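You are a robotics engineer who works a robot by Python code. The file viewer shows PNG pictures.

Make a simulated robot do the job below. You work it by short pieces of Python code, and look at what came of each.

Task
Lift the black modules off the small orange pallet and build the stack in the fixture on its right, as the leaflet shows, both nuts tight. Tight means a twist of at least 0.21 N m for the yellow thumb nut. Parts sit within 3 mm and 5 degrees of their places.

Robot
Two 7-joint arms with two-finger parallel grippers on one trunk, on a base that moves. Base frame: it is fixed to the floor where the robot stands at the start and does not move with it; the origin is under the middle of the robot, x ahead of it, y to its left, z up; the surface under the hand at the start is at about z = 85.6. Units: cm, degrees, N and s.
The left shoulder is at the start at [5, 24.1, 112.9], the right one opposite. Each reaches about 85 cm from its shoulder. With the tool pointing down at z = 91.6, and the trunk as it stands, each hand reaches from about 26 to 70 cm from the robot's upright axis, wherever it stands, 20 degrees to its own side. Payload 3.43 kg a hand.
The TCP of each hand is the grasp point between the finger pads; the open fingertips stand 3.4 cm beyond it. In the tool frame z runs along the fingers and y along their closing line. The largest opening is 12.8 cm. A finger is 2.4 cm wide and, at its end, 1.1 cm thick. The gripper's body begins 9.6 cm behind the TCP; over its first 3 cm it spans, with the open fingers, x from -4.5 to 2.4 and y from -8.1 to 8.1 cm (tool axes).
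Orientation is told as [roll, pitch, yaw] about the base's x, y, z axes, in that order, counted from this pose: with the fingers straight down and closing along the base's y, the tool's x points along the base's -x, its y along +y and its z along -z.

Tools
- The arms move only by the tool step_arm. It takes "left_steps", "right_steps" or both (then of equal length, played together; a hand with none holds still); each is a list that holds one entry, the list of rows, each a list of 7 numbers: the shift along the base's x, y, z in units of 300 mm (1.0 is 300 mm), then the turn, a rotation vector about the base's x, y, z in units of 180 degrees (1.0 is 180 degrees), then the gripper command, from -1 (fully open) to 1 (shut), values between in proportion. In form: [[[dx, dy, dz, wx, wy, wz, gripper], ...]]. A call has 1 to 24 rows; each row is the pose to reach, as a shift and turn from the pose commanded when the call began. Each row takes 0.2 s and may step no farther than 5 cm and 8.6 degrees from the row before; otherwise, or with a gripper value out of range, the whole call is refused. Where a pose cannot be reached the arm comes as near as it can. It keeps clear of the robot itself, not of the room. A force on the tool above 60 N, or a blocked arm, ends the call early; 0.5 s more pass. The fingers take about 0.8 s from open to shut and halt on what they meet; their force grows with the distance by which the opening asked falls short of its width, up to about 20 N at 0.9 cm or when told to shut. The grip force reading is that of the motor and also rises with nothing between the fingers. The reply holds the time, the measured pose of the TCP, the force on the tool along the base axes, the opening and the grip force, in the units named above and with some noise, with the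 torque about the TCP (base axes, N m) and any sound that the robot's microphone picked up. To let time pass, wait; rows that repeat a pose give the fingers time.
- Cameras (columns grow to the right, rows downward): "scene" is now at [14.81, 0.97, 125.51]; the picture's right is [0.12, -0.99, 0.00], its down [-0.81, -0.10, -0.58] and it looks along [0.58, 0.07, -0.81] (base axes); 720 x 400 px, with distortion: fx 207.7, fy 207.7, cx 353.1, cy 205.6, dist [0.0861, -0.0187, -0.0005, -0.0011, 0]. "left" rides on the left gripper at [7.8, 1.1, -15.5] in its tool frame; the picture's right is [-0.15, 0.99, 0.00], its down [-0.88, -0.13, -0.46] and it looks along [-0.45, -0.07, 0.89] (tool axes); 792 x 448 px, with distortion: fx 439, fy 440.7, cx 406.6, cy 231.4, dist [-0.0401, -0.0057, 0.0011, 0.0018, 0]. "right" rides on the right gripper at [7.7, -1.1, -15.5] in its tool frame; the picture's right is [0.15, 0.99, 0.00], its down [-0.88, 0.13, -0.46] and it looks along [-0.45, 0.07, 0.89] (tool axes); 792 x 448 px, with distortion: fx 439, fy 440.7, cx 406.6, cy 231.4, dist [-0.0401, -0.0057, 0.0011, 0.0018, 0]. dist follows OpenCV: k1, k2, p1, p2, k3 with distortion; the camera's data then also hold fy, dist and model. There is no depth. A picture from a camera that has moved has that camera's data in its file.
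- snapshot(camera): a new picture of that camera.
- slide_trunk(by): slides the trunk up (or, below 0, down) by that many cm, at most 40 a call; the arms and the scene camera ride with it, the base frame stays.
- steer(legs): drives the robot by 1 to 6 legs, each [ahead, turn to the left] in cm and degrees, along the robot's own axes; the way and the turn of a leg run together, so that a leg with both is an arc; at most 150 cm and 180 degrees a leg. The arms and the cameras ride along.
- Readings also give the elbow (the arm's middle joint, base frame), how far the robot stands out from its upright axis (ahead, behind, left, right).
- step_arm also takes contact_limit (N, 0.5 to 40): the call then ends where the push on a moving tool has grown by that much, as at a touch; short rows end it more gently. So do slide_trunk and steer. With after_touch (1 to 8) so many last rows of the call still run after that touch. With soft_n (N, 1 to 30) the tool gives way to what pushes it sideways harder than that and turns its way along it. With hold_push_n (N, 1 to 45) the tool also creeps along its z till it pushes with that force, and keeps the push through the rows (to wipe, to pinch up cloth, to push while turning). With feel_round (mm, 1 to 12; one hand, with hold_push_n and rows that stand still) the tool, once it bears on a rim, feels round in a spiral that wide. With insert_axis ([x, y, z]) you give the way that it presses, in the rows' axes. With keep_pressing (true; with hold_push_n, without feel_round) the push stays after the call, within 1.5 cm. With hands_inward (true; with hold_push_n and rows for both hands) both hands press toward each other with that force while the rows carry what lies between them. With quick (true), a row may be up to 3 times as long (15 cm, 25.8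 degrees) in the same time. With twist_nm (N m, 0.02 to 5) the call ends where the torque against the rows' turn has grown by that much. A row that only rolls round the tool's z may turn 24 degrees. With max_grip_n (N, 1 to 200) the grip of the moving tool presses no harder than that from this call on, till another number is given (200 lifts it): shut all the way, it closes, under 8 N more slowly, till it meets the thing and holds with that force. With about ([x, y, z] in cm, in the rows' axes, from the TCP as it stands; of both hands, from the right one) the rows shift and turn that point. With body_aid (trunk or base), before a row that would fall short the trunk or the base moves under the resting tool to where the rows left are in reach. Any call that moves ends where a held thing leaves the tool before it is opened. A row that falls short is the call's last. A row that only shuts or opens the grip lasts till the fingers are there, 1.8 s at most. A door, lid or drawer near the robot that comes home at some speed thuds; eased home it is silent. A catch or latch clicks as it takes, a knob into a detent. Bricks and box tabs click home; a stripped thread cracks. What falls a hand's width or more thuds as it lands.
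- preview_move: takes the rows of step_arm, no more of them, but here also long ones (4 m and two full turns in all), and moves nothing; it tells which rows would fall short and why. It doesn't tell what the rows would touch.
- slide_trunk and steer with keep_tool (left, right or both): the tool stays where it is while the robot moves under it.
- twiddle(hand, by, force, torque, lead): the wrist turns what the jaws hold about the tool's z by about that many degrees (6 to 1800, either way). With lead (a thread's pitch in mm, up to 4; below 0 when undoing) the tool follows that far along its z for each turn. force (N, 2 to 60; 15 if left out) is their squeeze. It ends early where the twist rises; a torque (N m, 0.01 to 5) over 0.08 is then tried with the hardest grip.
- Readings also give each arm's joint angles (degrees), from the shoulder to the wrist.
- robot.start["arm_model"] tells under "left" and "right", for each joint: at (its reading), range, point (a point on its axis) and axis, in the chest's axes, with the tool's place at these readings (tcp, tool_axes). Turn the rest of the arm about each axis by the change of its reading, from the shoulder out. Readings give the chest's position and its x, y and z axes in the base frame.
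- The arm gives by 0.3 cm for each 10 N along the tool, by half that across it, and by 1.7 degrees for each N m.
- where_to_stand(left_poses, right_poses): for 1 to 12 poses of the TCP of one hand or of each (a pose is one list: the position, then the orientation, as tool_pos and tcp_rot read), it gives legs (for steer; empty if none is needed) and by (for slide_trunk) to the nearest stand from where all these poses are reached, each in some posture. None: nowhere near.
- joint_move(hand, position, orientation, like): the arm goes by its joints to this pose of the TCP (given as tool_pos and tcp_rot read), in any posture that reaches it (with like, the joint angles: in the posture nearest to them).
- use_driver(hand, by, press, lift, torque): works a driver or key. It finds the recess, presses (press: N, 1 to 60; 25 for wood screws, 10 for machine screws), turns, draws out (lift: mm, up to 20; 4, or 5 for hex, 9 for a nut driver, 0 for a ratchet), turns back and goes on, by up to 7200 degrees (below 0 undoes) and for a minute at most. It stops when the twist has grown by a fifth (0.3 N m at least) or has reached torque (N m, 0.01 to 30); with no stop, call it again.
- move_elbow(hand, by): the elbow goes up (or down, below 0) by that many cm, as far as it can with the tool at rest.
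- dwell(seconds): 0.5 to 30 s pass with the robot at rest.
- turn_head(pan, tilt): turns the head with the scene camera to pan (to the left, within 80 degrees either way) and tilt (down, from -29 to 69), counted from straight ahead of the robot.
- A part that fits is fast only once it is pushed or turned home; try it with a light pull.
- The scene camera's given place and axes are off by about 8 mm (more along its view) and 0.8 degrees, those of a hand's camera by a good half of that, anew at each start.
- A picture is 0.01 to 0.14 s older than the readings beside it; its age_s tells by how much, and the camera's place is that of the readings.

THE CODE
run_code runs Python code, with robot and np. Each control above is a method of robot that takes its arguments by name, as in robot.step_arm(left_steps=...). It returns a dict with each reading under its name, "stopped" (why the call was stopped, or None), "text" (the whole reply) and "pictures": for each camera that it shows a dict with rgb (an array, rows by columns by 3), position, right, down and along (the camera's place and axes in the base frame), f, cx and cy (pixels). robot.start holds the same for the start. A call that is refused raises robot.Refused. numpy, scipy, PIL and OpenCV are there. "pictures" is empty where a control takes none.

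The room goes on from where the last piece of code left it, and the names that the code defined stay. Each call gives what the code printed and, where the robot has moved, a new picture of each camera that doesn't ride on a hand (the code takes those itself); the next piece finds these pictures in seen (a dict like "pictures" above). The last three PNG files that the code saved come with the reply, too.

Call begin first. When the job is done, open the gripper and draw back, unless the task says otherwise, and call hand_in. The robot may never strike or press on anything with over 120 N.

Request:
begin()

```text
The code runs in /workdir/runs/start0.
time_s: 0.0
left_tool_pos: [39.17, 20.37, 116.91]
left_tcp_rot: [-0.1, -0.1, 0.2]
left_wrist_force: [-0.6, 0.9, 0.2]
left_ft_torque: [0.01, 0.02, 0.03]
left_grip_width: 12.81
left_grip_force: 0.0
left_joint angles: [124.1, 41.5, -83.3, 95.3, 120.6, -115.2, 62.4]
left_elbow: [24.99, 43.01, 126.64]
right_tool_pos: [34.24, -14.75, 119.06]
right_tcp_rot: [0.1, 0.0, -0.2]
right_wrist_force: [0.1, -0.3, -0.4]
right_ft_torque: [0.01, 0.03, 0.03]
right_grip_width: 12.8
right_grip_force: 0.1
right_joint angles: [126.0, 34.8, -77.4, 98.7, -52.4, 115.2, -104.0]
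right_elbow: [26.0, -40.24, 128.48]
trunk travel left (down, up): [-30.0, 10.1]
robot x, y, heading: [0.29, 0.0, -0.5]
stands out: [43.7, 28.0, 49.7, 46.8]
chest position: [0.09, 0.07, 112.84]
chest axes: [[1.0, 0.0, 0.0], [0.0, 1.0, 0.0], [0.0, 0.0, 1.0]]
head pan, tilt: [7.1, 54.5]
at 0 s; pictures: scene
```

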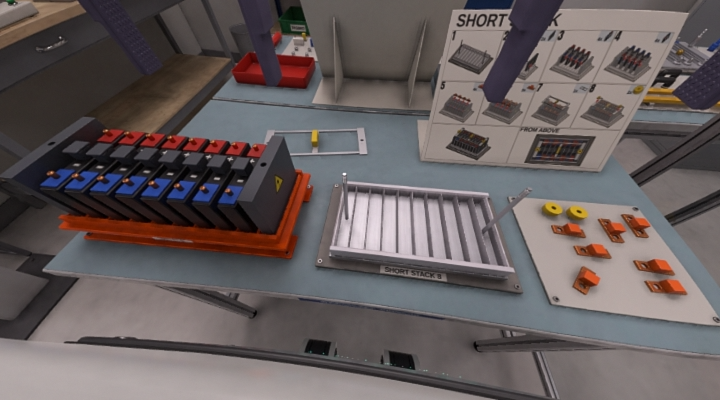

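```python
from PIL import Image
import cv2, json
print({k:v for k,v in robot.start.items() if k not in('pictures','text')})
def save(p,name,sc=1):
    im=Image.fromarray(p['rgb'] if isinstance(p,dict) else p)
    if sc!=1: im=im.resize((int(im.width*sc),int(im.height*sc)),Image.LANCZOS)
    im.save(name)
s=robot.start['pictures']['scene']
print({k:v for k,v in s.items() if k!='rgb'})
save(s,'scene.png',2.5)
for c in('left','right'):
    r=robot.snapshot(camera=c)
    p=r['pictures'][c]
    print({k:v for k,v in p.items() if k!='rgb'})
    save(p,c+'.png',2)
```

```text
{'stopped': None, 'time_s': 0.0, 'left_tool_pos': [39.17, 20.37, 116.91], 'left_tcp_rot': [-0.1, -0.1, 0.2], 'left_wrist_force': [-0.6, 0.9, 0.2], 'left_ft_torque': [0.01, 0.02, 0.03], 'left_grip_width': 12.81, 'left_grip_force': 0.0, 'left_joint angles': [124.1, 41.5, -83.3, 95.3, 120.6, -115.2, 62.4], 'left_elbow': [24.99, 43.01, 126.64], 'right_tool_pos': [34.24, -14.75, 119.06], 'right_tcp_rot': [0.1, 0.0, -0.2], 'right_wrist_force': [0.1, -0.3, -0.4], 'right_ft_torque': [0.01, 0.03, 0.03], 'right_grip_width': 12.8, 'right_grip_force': 0.1, 'right_joint angles': [126.0, 34.8, -77.4, 98.7, -52.4, 115.2, -104.0], 'right_elbow': [26.0, -40.24, 128.48], 'trunk travel left (down, up)': [-30.0, 10.1], 'robot x, y, heading': [0.29, 0.0, -0.5], 'stands out': [43.7, 28.0, 49.7, 46.8], 'chest position': [0.09, 0.07, 112.84], 'chest axes': [[1.0, 0.0, 0.0], [0.0, 1.0, 0.0], [0.0, 0.0, 1.0]], 'head pan, tilt': [7.1, 54.5], 'arm_model': {'left': {'at': [124.13, 41.54, -83.26, 95.26, 120.64, -115.17, 62.4], 'range': [[-66.0, 170.0], [-23.0, 147.0], [-147.0, 147.0], [2.0, 144.0], [-164.0, 164.0], [-115.0, 115.0], [-172.0, 172.0]], 'point': [[5.0, 17.68, 0.0], [5.0, 24.12, 0.0], [10.76, 30.28, 3.91], [25.17, 43.18, 13.95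], [30.53, 36.68, 18.96], [39.1, 20.34, 27.66], [39.11, 20.33, 22.16]], 'axis': [[0.0, -1.0, 0.0], [-0.561, 0.0, 0.8278], [-0.6196, -0.6631, -0.42], [0.6216, -0.0878, -0.7784], [-0.4205, 0.801, -0.4262], [-0.8854, -0.4648, 0.0002], [-0.0003, 0.001, 1.0]], 'slides': [False, False, False, False, False, False, False], 'tcp': [39.11, 20.32, 4.06], 'tool_axes': [[-1.0, -0.0016, -0.0003], [-0.0016, 1.0, -0.001], [0.0003, -0.001, -1.0]]}, 'right': {'at': [126.0, 34.81, -77.42, 98.66, -52.35, 115.16, -104.01], 'range': [[-66.0, 170.0], [-23.0, 147.0], [-147.0, 147.0], [2.0, 144.0], [-164.0, 164.0], [-115.0, 115.0], [-172.0, 172.0]], 'point': [[5.0, -17.67, 0.0], [5.0, -24.11, 0.0], [11.18, -29.42, 4.49], [26.24, -40.21, 15.97], [29.75, -32.67, 21.15], [34.22, -14.75, 29.83], [34.22, -14.75, 24.33]], 'axis': [[0.0, -1.0, 0.0], [0.5877, 0.0, -0.809], [0.6643, -0.5708, 0.4826], [-0.6742, -0.1788, 0.7166], [0.2191, 0.8782, 0.4252], [-0.9703, 0.2421, -0.0001], [0.0001, 0.0, -1.0]], 'slides': [False, False, False, False, False, False, False], 'tcp': [34.22, -14.75, 6.23], 'tool_axes': [[-1.0, 0.0, -0.0001], [0.0, 1.0, 0.0], [0.0001, 0.0, -1.0]]}}}
{'position': array([ 14.81,   0.97, 125.51]), 'right': array([ 0.1244, -0.9922,  0.    ]), 'down': array([-0.8079, -0.1013, -0.5806]), 'along': array([ 0.5761,  0.0722, -0.8142]), 'f': 207.7, 'cx': 353.1, 'cy': 205.6, 'fy': 207.7, 'dist': array([ 0.0861, -0.0187, -0.0005, -0.0011,  0.    ]), 'model': 'radial', 'age_s': 0.068}
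{'position': array([ 31.23,  21.37, 132.47]), 'right': array([ 0.1456,  0.9894, -0.0013]), 'down': array([ 0.8808, -0.129 ,  0.4556]), 'along': array([ 0.4506, -0.0675, -0.8901]), 'f': 439.0, 'cx': 406.6, 'cy': 231.4, 'fy': 440.7, 'dist': array([-0.0401, -0.0057,  0.0011,  0.0018,  0.    ]), 'model': 'radial', 'age_s': 0.068}
{'position': array([ 26.45, -15.73, 134.56]), 'right': array([-1.478e-01,  9.890e-01, -1.000e-04]), 'down': array([0.881 , 0.1317, 0.4545]), 'along': array([ 0.4495,  0.067 , -0.8908]), 'f': 439.0, 'cx': 406.6, 'cy': 231.4, 'fy': 440.7, 'dist': array([-0.0401, -0.0057,  0.0011,  0.0018,  0.    ]), 'model': 'radial', 'age_s': 0.072}
at 0 s; pictures: scene.png, left.png, right.png
```

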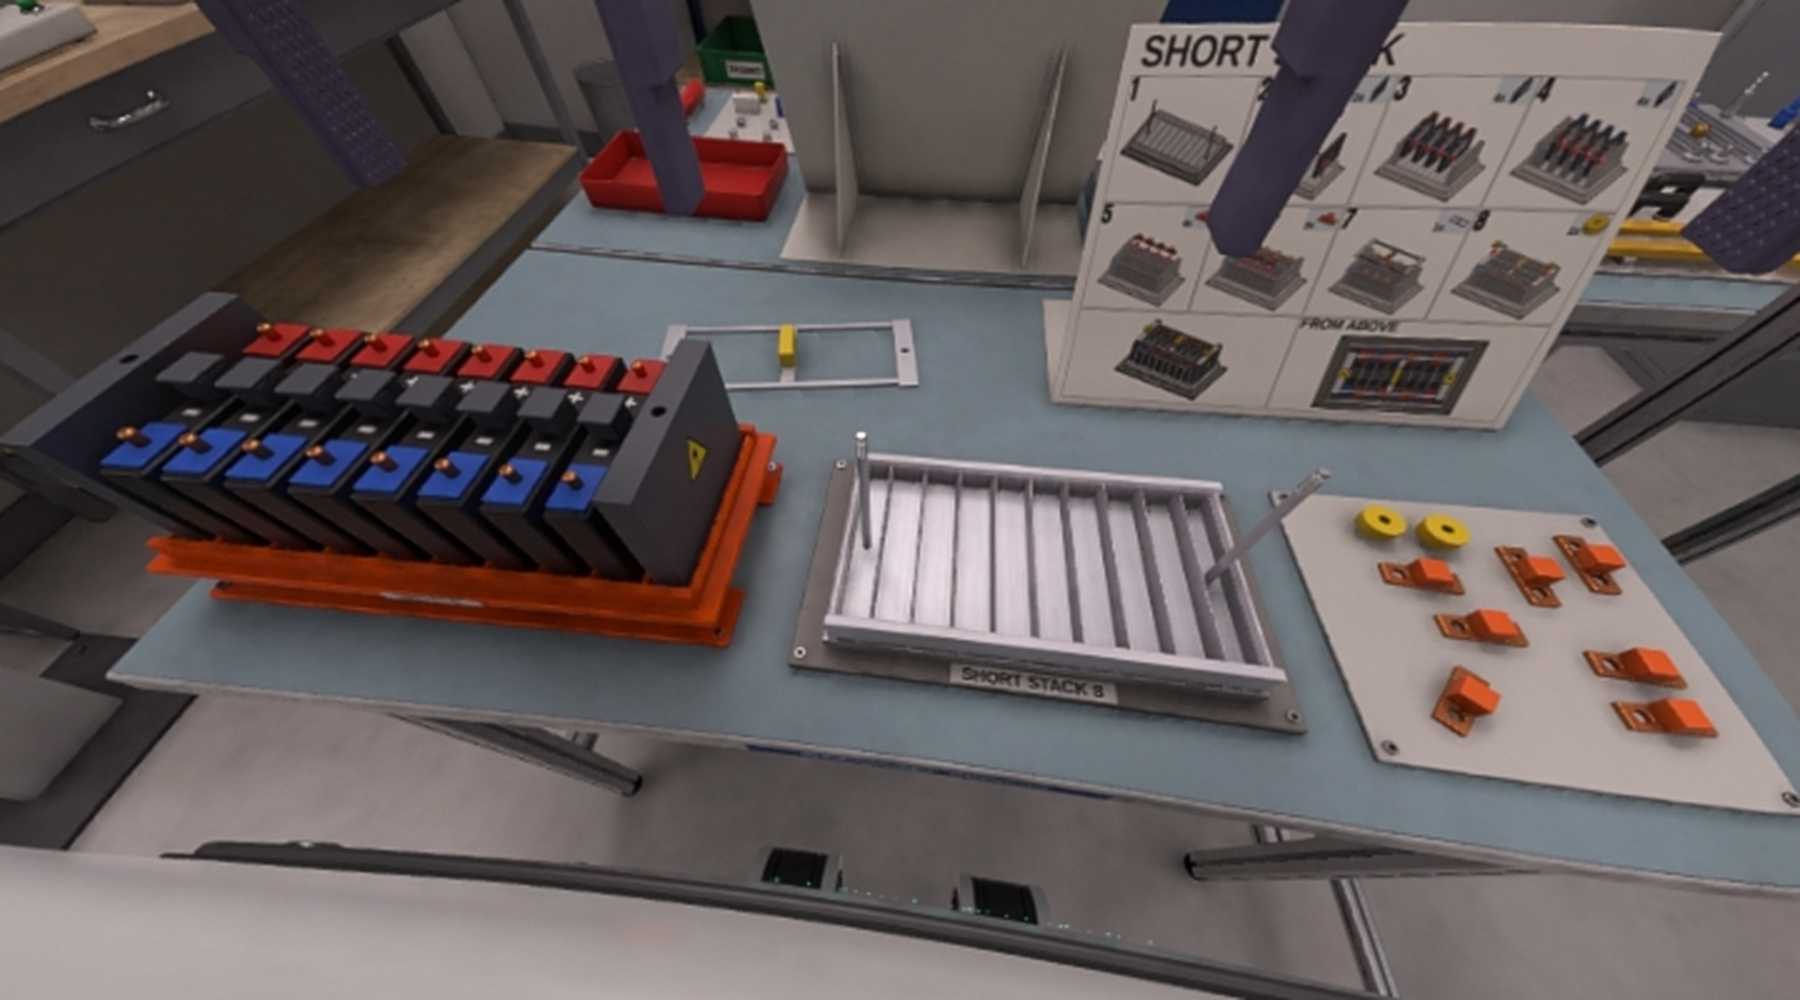

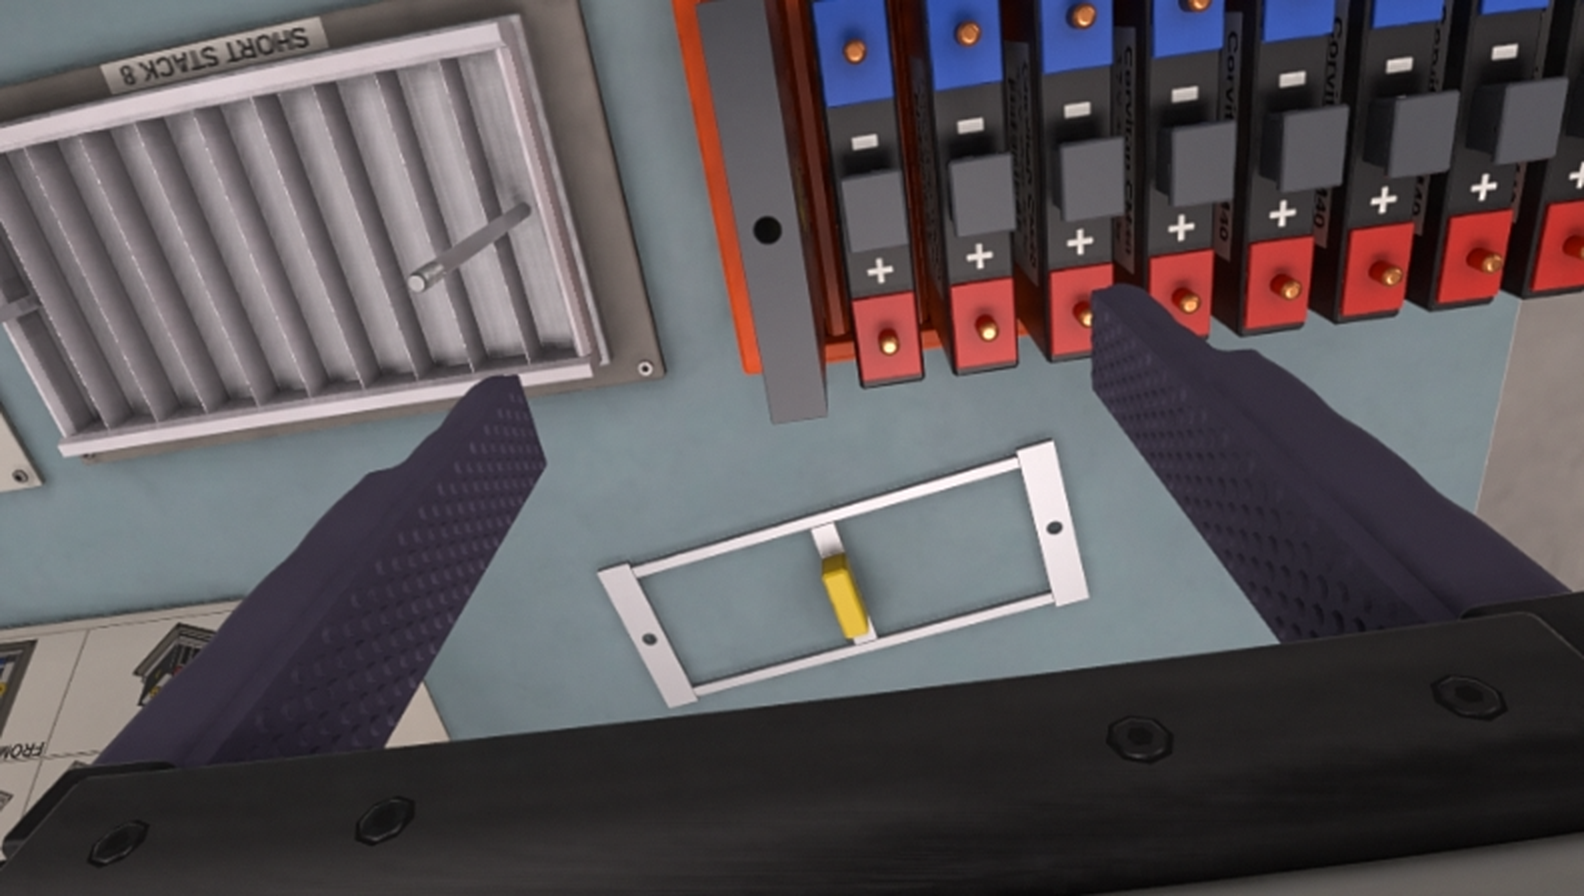

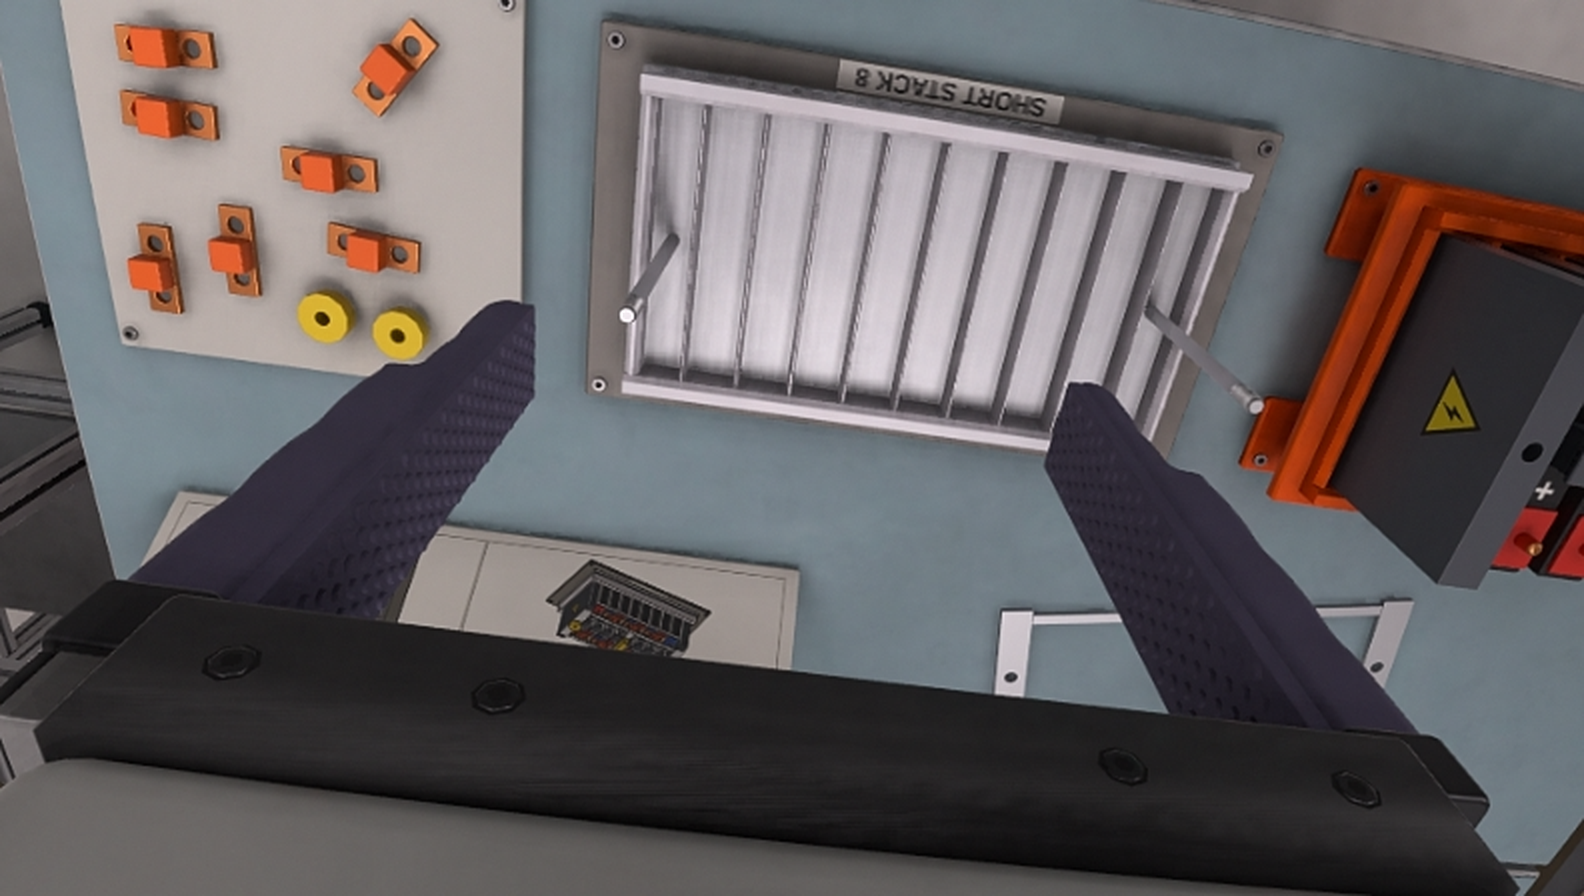

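```python
from scipy.spatial.transform import Rotation as Rot
R0=np.diag([-1.,1,-1])
def rpy2R(r): return Rot.from_euler('xyz',r,degrees=True).as_matrix()@R0
def R2rpy(R): return Rot.from_matrix(R@R0.T).as_euler('xyz',degrees=True)
def KD(p): return np.array([[p['f'],0,p['cx']],[0,p['fy'],p['cy']],[0,0,1]]),np.array(p['dist'],float)
def camR(p):
    M=np.array([p['right'],p['down'],p['along']]).T
    u,_,v=np.linalg.svd(M); return u@v
def ray(p,u,v):
    K,D=KD(p)
    n=cv2.undistortPointsIter(np.array([[[u,v]]],float),K,D,None,None,(3,50,1e-9))[0,0]
    d=camR(p)@np.array([n[0],n[1],1]); return np.array(p['position'],float),d/np.linalg.norm(d)
def onz(p,u,v,z):
    o,d=ray(p,u,v); return o+d*(z-o[2])/d[2]
def proj(p,X):
    K,D=KD(p); X=np.atleast_2d(np.array(X,float))
    Xc=(X-p['position'])@camR(p)
    return cv2.projectPoints(Xc,np.zeros(3),np.zeros(3),K,D)[0][:,0]
def tri(obs):
    A=np.zeros((3,3));b=np.zeros(3)
    for p,u,v in obs:
        o,d=ray(p,u,v);M=np.eye(3)-np.outer(d,d);A+=M;b+=M@o
    X=np.linalg.solve(A,b)
    return X,[np.round(proj(p,X)[0]-[u,v],1) for p,u,v in obs]
np.set_printoptions(precision=2,suppress=True,linewidth=150)
S0=s
L0=robot.snapshot(camera='left')['pictures']['left'];Rr0=robot.snapshot(camera='right')['pictures']['right']
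for n,(u,v) in dict(leafBL=(1063,400),leafBR=(1503,428),fixNL=(790,665),fixNR=(1305,733),fixFL=(835,458),tabNL=(108,675),tabFL=(530,250),matNL=(1375,762),matFL=(1272,492),matFR=(1598,517),frameR=(905,350),nut1=(1385,520)).items():
    print(n,onz(S0,u/2.5,v/2.5,85.6))
print('rodL top',tri([(S0,861/2.5,436/2.5),(L0,417/2,284/2),(Rr0,1256/2,406/2)]))
print('rodR top',tri([(S0,1324/2.5,472/2.5),(Rr0,627/2,315/2)]))
print('endplate hole',tri([(S0,659/2.5,411/2.5),(L0,767/2,230/2),(Rr0,1532/2,452/2)]))
print('screw FL',tri([(S0,841/2.5,464/2.5),(L0,645/2,368/2)][:1]+[(Rr0,1266/2,148/2)]))
print('screw NL',tri([(S0,799/2.5,652/2.5),(Rr0,1266/2,148/2)]))
print('leaf BL',tri([(S0,1063/2.5,400/2.5),(Rr0,800/2,570/2)]))
o,d=ray(S0,1130/2.5,24/2.5);print(o,d)
o,d=ray(S0,1720/2.5,33/2.5);print(o,d)
```

```text
leafBL [ 60.83 -13.29  85.6 ]
leafBR [ 60.94 -54.87  85.6 ]
fixNL [27.88  9.85 85.6 ]
fixNR [ 28.08 -27.08  85.6 ]
fixFL [49.41 10.22 85.6 ]
tabNL [22.1  57.61 85.6 ]
tabFL [81.16 58.03 85.6 ]
matNL [ 26.85 -30.88  85.6 ]
matFL [ 50.08 -31.36  85.6 ]
matFR [ 50.39 -56.97  85.6 ]
frameR [67.46  4.86 85.6 ]
nut1 [ 47.92 -39.77  85.6 ]
rodL top (array([ 38.09,   5.23, 100.63]), [array([0.5, 1.8]), array([-0.6,  4.1]), array([3.1, 0. ])])
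rodR top (array([ 37.67, -21.39, 101.77]), [array([-0.4, -0.3]), array([-0.4, -0.7])])
endplate hole (array([ 38.17,  18.54, 100.86]), [array([1.2, 2.7]), array([-1.2,  5.8]), array([5.8, 0.3])])
screw FL (array([ 28.91,   2.06, 106.31]), [array([22.6, 17. ]), array([44.1, 26.5])])
screw NL (array([28.94,  9.35, 85.43]), [array([0.3, 0.5]), array([0.6, 0.9])])
leaf BL (array([ 56.86, -12.04,  89.07]), [array([-0.1, -0.1]), array([-0.1, -0.2])])
[ 14.81   0.97 125.51] [ 0.96 -0.2  -0.21]
[ 14.81   0.97 125.51] [ 0.73 -0.66 -0.16]
at 0 s; pictures: none, as the robot has not moved
```

```python
ST={'r':robot.start}
GR={'left':-1.,'right':-1.}
def upd(r):
    if 'left_tool_pos' in r: ST['r']=r
    return r
def pose(h):
    r=ST['r']; return np.array(r[h+'_tool_pos'],float),rpy2R(r[h+'_tcp_rot'])
def w2g(w): return float(np.clip(1-2*w/12.8,-1,1))
def brief(r,h):
    print(h,'t',r.get('time_s'),'pos',r[h+'_tool_pos'],'rot',r[h+'_tcp_rot'],'F',r[h+'_wrist_force'],'T',r[h+'_ft_torque'],'w',r[h+'_grip_width'],'gf',r[h+'_grip_force'],'stop:',r['stopped'], {k:v for k,v in r.items() if 'sound' in k or 'heard' in k or 'mean' in k} or '')
def mkrows(dp,rv,g,step=4.0,astep=7.5,hold=0,ease=True):
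    n=int(max(1,np.ceil(np.linalg.norm(dp)/step),np.ceil(np.degrees(np.linalg.norm(rv))/astep)))
    rows=[list(dp*(i/n)/30)+list(rv*(i/n)/np.pi)+[g] for i in range(1,n+1)]
    return rows+[rows[-1]]*hold
def rel(h,dp=(0,0,0),rv=(0,0,0),w=None,step=4.0,astep=7.5,hold=0,q=False,**kw):
    dp=np.array(dp,float);rv=np.radians(np.array(rv,float))
    if w is not None: GR[h]=w2g(w)
    n=int(max(1,np.ceil(np.linalg.norm(dp)/step),np.ceil(np.degrees(np.linalg.norm(rv))/astep)))+hold
    k=int(np.ceil(n/23.5))
    for j in range(k):
        rows=mkrows(dp/k,rv/k,GR[h],step,astep,hold if j==k-1 else 0)[:24]
        r=upd(getattr(robot,'step_arm')(**{h+'_steps':[[[float(x) for x in row] for row in rows]]},**kw))
        if r['stopped']: break
    if not q or r['stopped']: brief(r,h)
    return r
def goto(h,pos=None,rpy=None,**kw):
    p,R=pose(h)
    dp=np.zeros(3) if pos is None else np.array(pos,float)-p
    rv=np.zeros(3) if rpy is None else Rot.from_matrix(rpy2R(rpy)@R.T).as_rotvec(degrees=True)
    return rel(h,dp,rv,**kw)
def prev(h,pos,rpy):
    p,R=pose(h)
    dp=np.array(pos,float)-p; rv=Rot.from_matrix(rpy2R(rpy)@R.T).as_rotvec()
    r=robot.preview_move(**{h+'_steps':[[list(dp/30)+list(rv/np.pi)+[GR[h]]]]})
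    print(r['text'])
def snap(c):
    r=robot.snapshot(camera=c); upd(r); return r['pictures'][c]
prev('right',[44,-31,112],[0,-45,0])
r=goto('right',[44,-31,112],[0,-45,0])
print(r['text'])
P=snap('right'); save(Image.fromarray(P['rgb']).rotate(180).__array__(),'a.png',2.3)
```

```text
every row is in reach
right t 2.0 pos [43.99, -30.9, 112.04] rot [-0.6, -45.0, 0.5] F [0.3, -0.7, -0.3] T [0.03, 0.0, -0.02] w 12.8 gf 0.2 stop: None 
time_s: 2.0
left_tool_pos: [39.18, 20.4, 116.9]
left_tcp_rot: [-0.1, -0.1, 0.2]
left_wrist_force: [-0.2, -0.3, 0.2]
left_ft_torque: [0.02, 0.01, 0.06]
left_grip_width: 12.81
left_grip_force: 0.0
left_joint angles: [124.1, 41.6, -83.3, 95.3, 120.6, -115.1, 62.4]
left_elbow: [24.99, 43.01, 126.64]
right_tool_pos: [43.99, -30.9, 112.04]
right_tcp_rot: [-0.6, -45.0, 0.5]
right_wrist_force: [0.3, -0.7, -0.3]
right_ft_torque: [0.03, 0.0, -0.02]
right_grip_width: 12.8
right_grip_force: 0.2
right_joint angles: [125.7, 78.4, -90.2, 132.7, -97.8, 84.5, -125.7]
right_elbow: [11.51, -53.8, 117.88]
right joints allow a turn about the tool's z of: [290.0, -40.0]
trunk travel left (down, up): [-30.0, 10.1]
robot x, y, heading: [0.29, 0.0, -0.5]
stands out: [47.2, 28.0, 49.7, 60.2]
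chest position: [0.1, 0.09, 112.87]
chest axes: [[1.0, 0.0, -0.0001], [0.0, 1.0, -0.0002], [0.0001, 0.0002, 1.0]]
head pan, tilt: [7.1, 54.5]
Traceback (most recent call last):
  File "code3", line 42, in <module>
    P=snap('right'); save(Image.fromarray(P['rgb']).rotate(180).__array__(),'a.png',2.3)
                          ^^^^^^^^^^^^^^^^^^^^^^^^^^^^^^^^^^^^^^^^^^^^^^^
AttributeError: 'Image' object has no attribute '__array__'
at 2 s; pictures: scene
```

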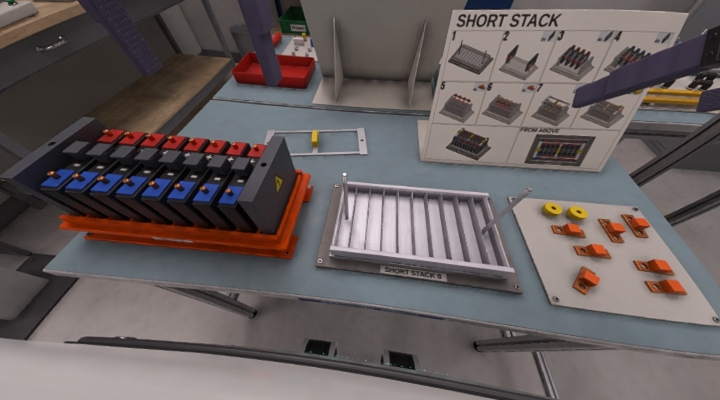

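```python
def save180(p,name,sc=2,box=None):
    a=np.ascontiguousarray(p['rgb'][::-1,::-1])
    if box: a=np.ascontiguousarray(a[box[1]:box[3],box[0]:box[2]])
    save(a,name,sc)
save180(P,'a.png',2.3)
```

```text
at 2 s; pictures: a.png
```

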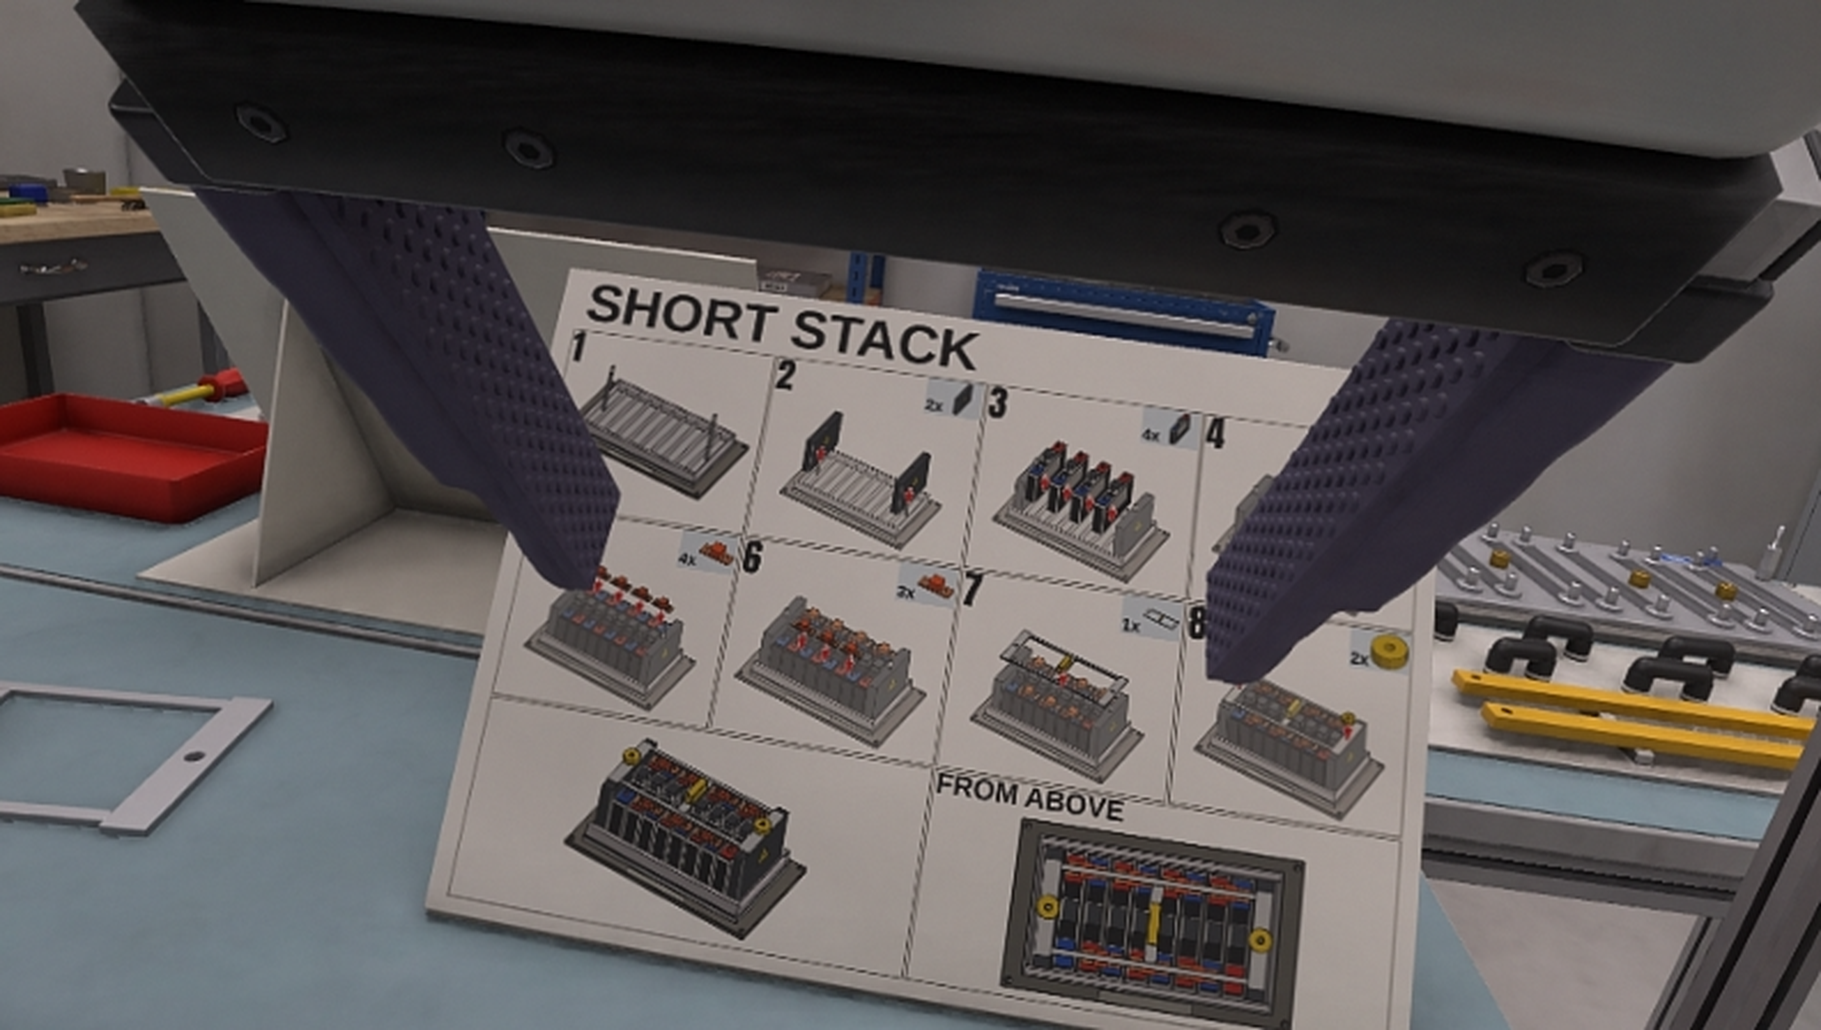

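```python
def un(u,v,sc=2.3): return (791.5-u/sc,447.5-v/sc)
def uv(u,v,sc): return (u/sc-0.5,v/sc-0.5)
TL=tri([(S0,*uv(1130,24,2.5)),(P,*un(570,268))]);print(TL)
BL=tri([(S0,*uv(1063,400,2.5)),(P,*un(427,908)),(Rr0,*uv(800,570,2))]);print(BL)
print(tri([(S0,*uv(1449,379,2.5)),(P,*un(1260,940))]))
print(tri([(S0,*uv(1596,224,2.5)),(P,*un(1388,652))]))
```

```text
(array([ 76.39, -11.77, 111.44]), [array([-1. ,  2.6]), array([-0.8,  3.3])])
(array([ 58.89, -12.47,  86.99]), [array([-0.7,  1.3]), array([ 6.3, -1.4]), array([-4.9,  3.8])])
(array([ 61.29, -46.31,  90.57]), [array([-0.2,  0.9]), array([0.1, 2.3])])
(array([ 67.58, -50.86, 101.19]), [array([-2. ,  2.7]), array([-0.9,  5.1])])
at 2 s; pictures: none, as the robot has not moved
```

```python
nrm=np.array([-0.813,0,0.582]); up=np.array([0.582,0,0.813]); O=np.array([58.9,-12.5,87.0])
def tcp_for_cam(h,campos,rpy):
    c=np.array([7.8,1.1,-15.5]) if h=='left' else np.array([7.7,-1.1,-15.5])
    return np.array(campos)-rpy2R(rpy)@c
def rect(p,y0,y1,s0,s1,ppc=70):
    ys=np.linspace(y0,y1,int(abs(y1-y0)*ppc)); ss=np.linspace(s1,s0,int((s1-s0)*ppc))
    Y,Sg=np.meshgrid(ys,ss)
    X=O[None,None]+Sg[...,None]*up; X[...,1]=Y
    m=projf(p,X.reshape(-1,3)).reshape(*Y.shape,2).astype(np.float32)
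    return cv2.remap(p['rgb'],m[...,0],m[...,1],cv2.INTER_LANCZOS4)
def projf(p,X):
    K,D=KD(p); Xc=(X-p['position'])@camR(p)
    x=Xc[:,0]/Xc[:,2];y=Xc[:,1]/Xc[:,2];r2=x*x+y*y
    k=1+D[0]*r2+D[1]*r2*r2
    xd=x*k+2*D[2]*x*y+D[3]*(r2+2*x*x); yd=y*k+D[2]*(r2+2*y*y)+2*D[3]*x*y
    return np.stack([K[0,0]*xd+K[0,2],K[1,1]*yd+K[1,2]],1)
def avg(c,n=4):
    ps=[snap(c) for i in range(n)]
    p=dict(ps[-1]); p['rgb']=np.mean([q['rgb'] for q in ps],0).round().astype(np.uint8); return p
LP={}
rp=[0,-42,0]
for name,y,s_ in(('r3R',-42,6),('r2R',-42,15),('r1R',-42,23)):
    t=O+s_*up; t[1]=y
    pos=tcp_for_cam('right',t+25.5*nrm,rp); print(pos,(pos-O)@nrm)
    goto('right',pos,rp)
    LP[name]=avg('right')
save(rect(LP['r3R'],-31,-55,-1,10),'a.png')
save(rect(LP['r2R'],-31,-55,8,20),'b.png')
save(rect(LP['r1R'],-31,-55,17,29),'c.png')
```

```text
[ 57.75 -40.9  100.35] 8.70269367070282
right t 3.8 pos [57.54, -40.92, 100.14] rot [0.2, -42.1, -0.1] F [-0.5, 1.3, 0.4] T [-0.01, 0.0, 0.0] w 12.8 gf 0.0 stop: None 
[ 62.99 -40.9  107.67] 8.702693670702825
right t 4.9 pos [63.06, -40.98, 107.85] rot [0.4, -42.0, -0.3] F [-0.4, -0.1, 0.5] T [0.0, 0.03, -0.02] w 12.8 gf 0.0 stop: None 
[ 67.65 -40.9  114.17] 8.702693670702814
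right t 5.8 pos [67.81, -40.88, 114.21] rot [-0.2, -41.6, 0.4] F [-0.1, 0.0, 0.1] T [-0.01, -0.04, 0.01] w 12.8 gf 0.1 stop: None
at 6 s; pictures: scene, a.png, b.png, c.png
```

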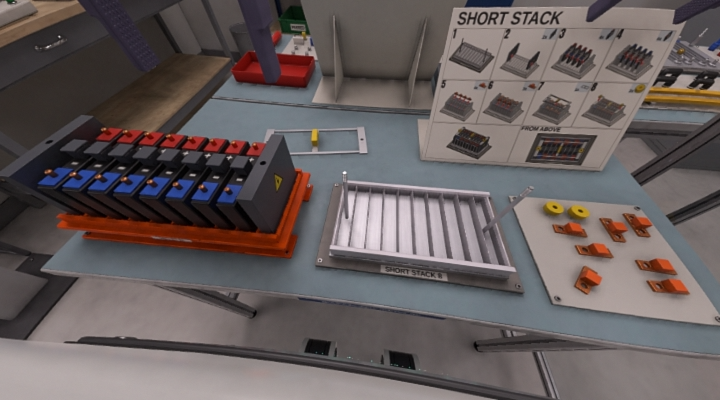

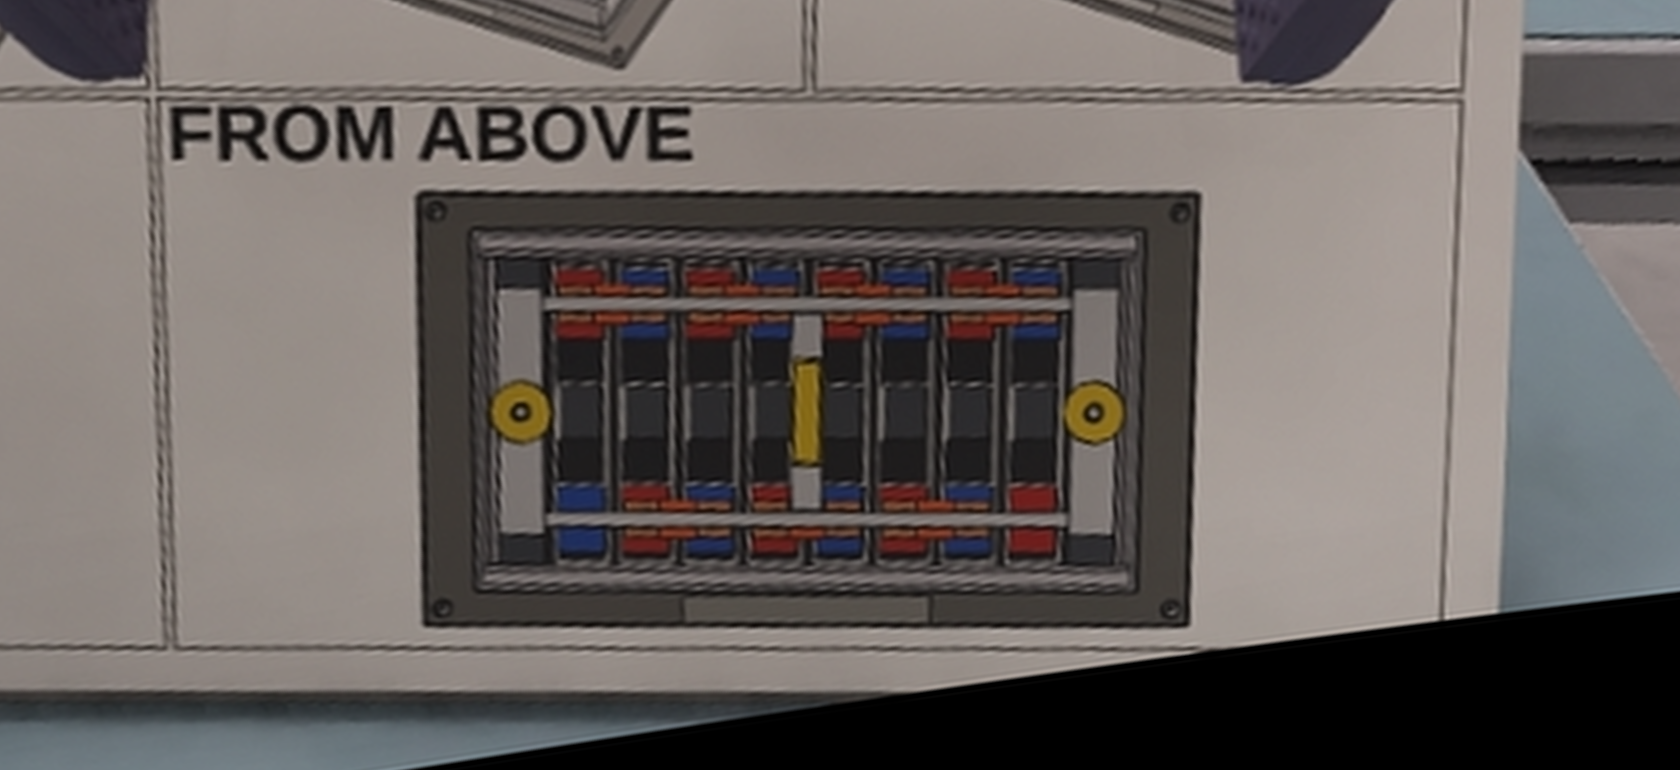

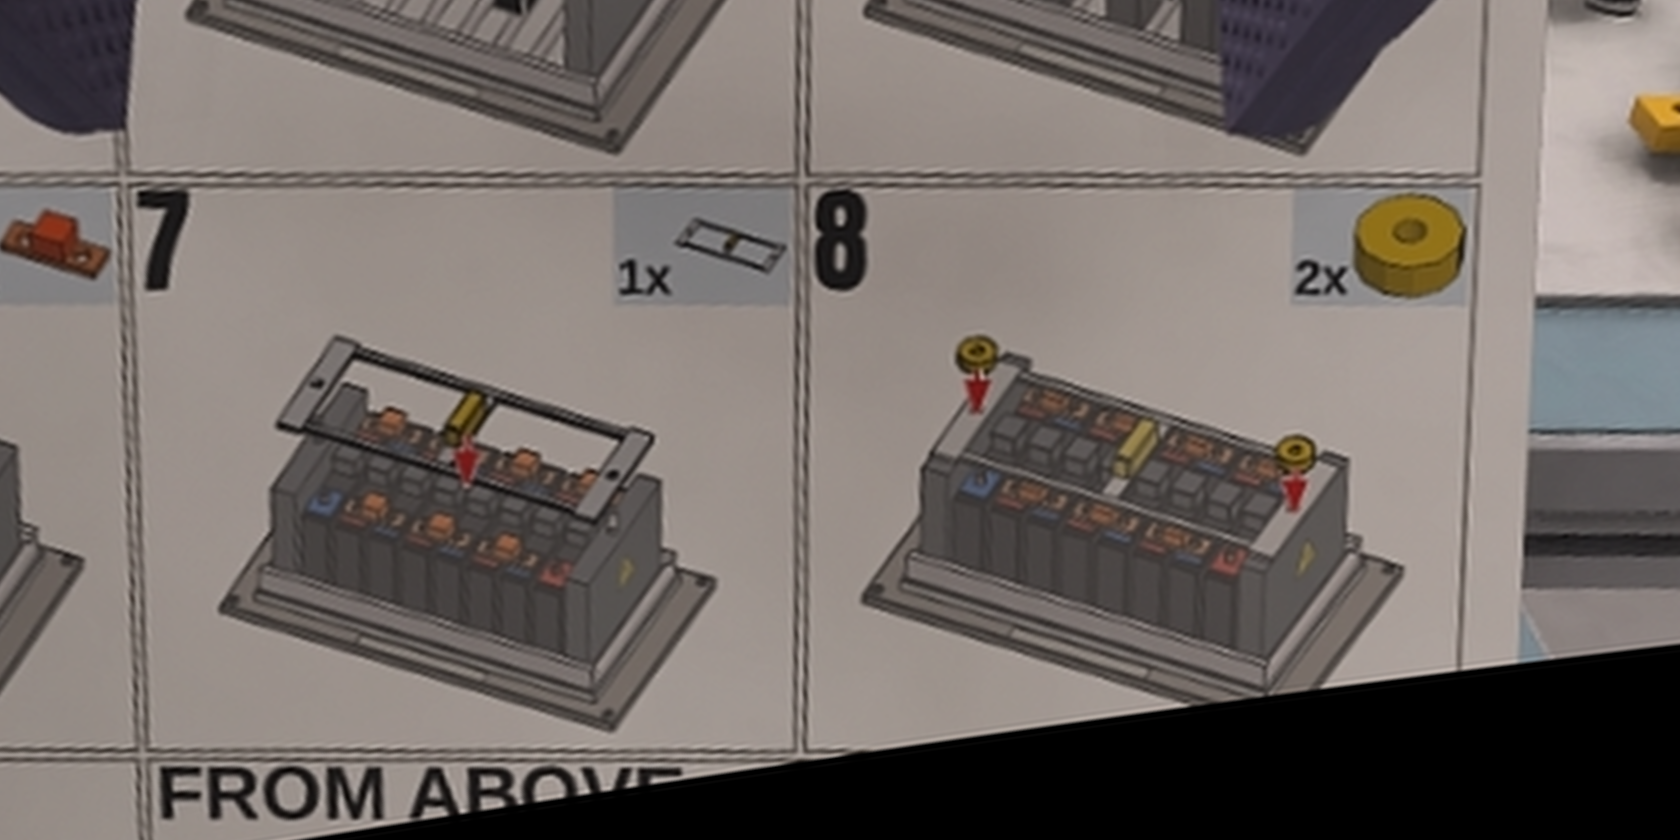

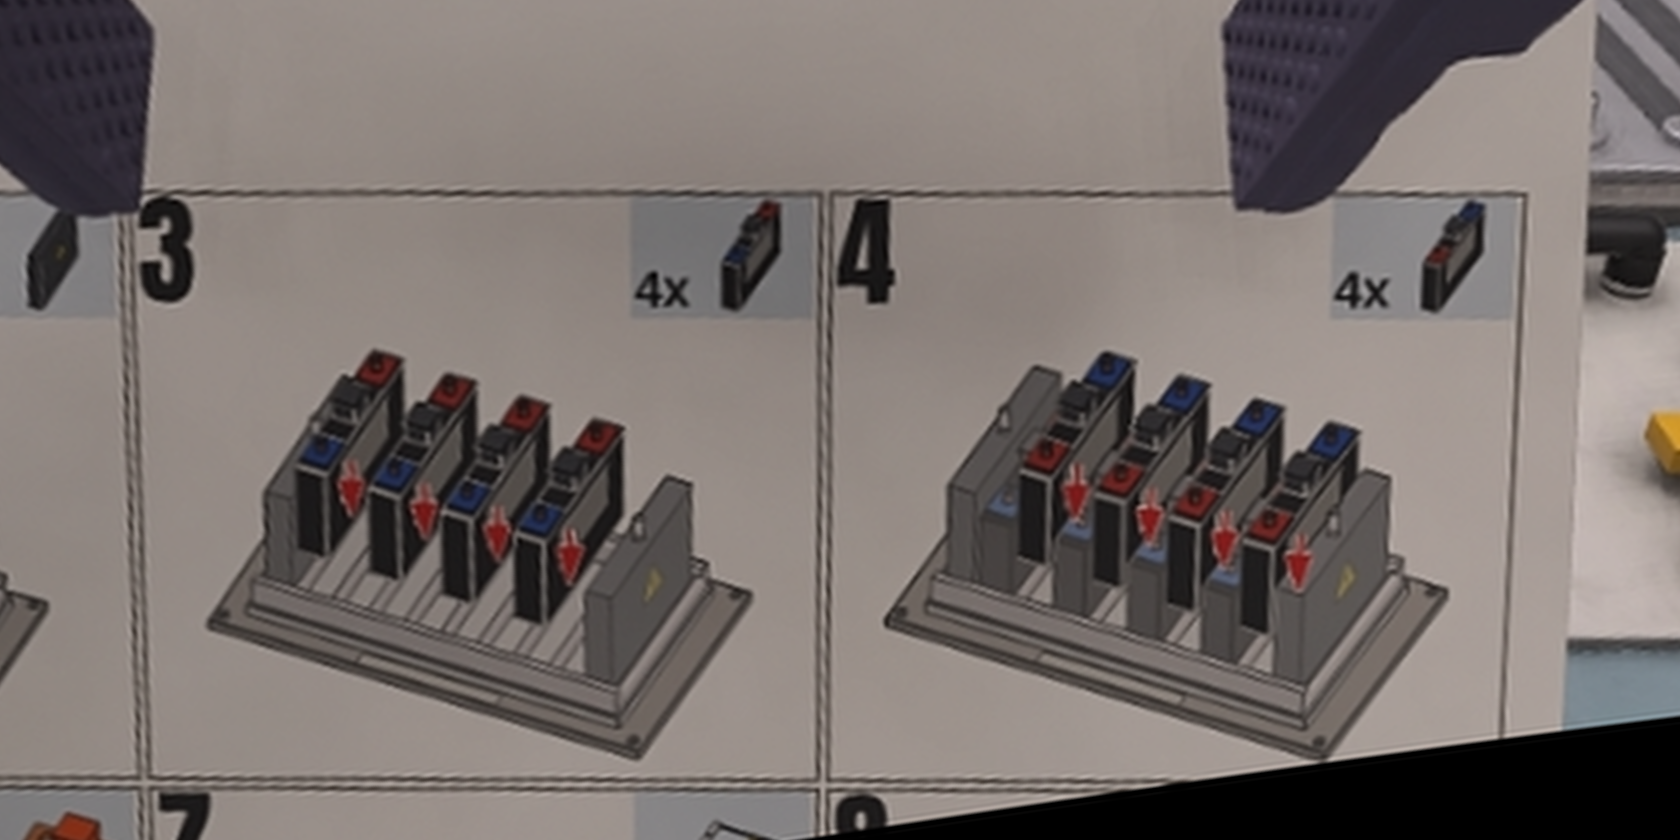

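```python
for name,y,s_ in(('r1L',-23,23),('r2L',-23,15),('r3L',-23,6)):
    t=O+s_*up; t[1]=y
    pos=tcp_for_cam('right',t+25.5*nrm,rp)
    goto('right',pos,rp)
    LP[name]=avg('right')
save(rect(LP['r3L'],-11,-35,-1,10),'a.png')
save(rect(LP['r2L'],-11,-35,8,20),'b.png')
save(rect(LP['r1L'],-11,-35,17,29),'c.png')
```

```text
right t 7.3 pos [67.61, -21.96, 114.12] rot [-0.4, -42.5, 0.2] F [-0.7, 0.5, -0.3] T [0.02, 0.02, 0.01] w 12.8 gf 0.2 stop: None 
right t 8.0 pos [63.06, -21.98, 107.75] rot [0.3, -42.2, -0.3] F [0.3, 0.0, -0.7] T [-0.01, 0.02, 0.0] w 12.8 gf 0.1 stop: None 
right t 9.1 pos [57.56, -21.85, 100.16] rot [0.1, -41.8, -0.2] F [-0.5, -0.3, 0.1] T [0.01, 0.0, 0.0] w 12.8 gf 0.1 stop: None
at 9 s; pictures: scene, a.png, b.png, c.png
```

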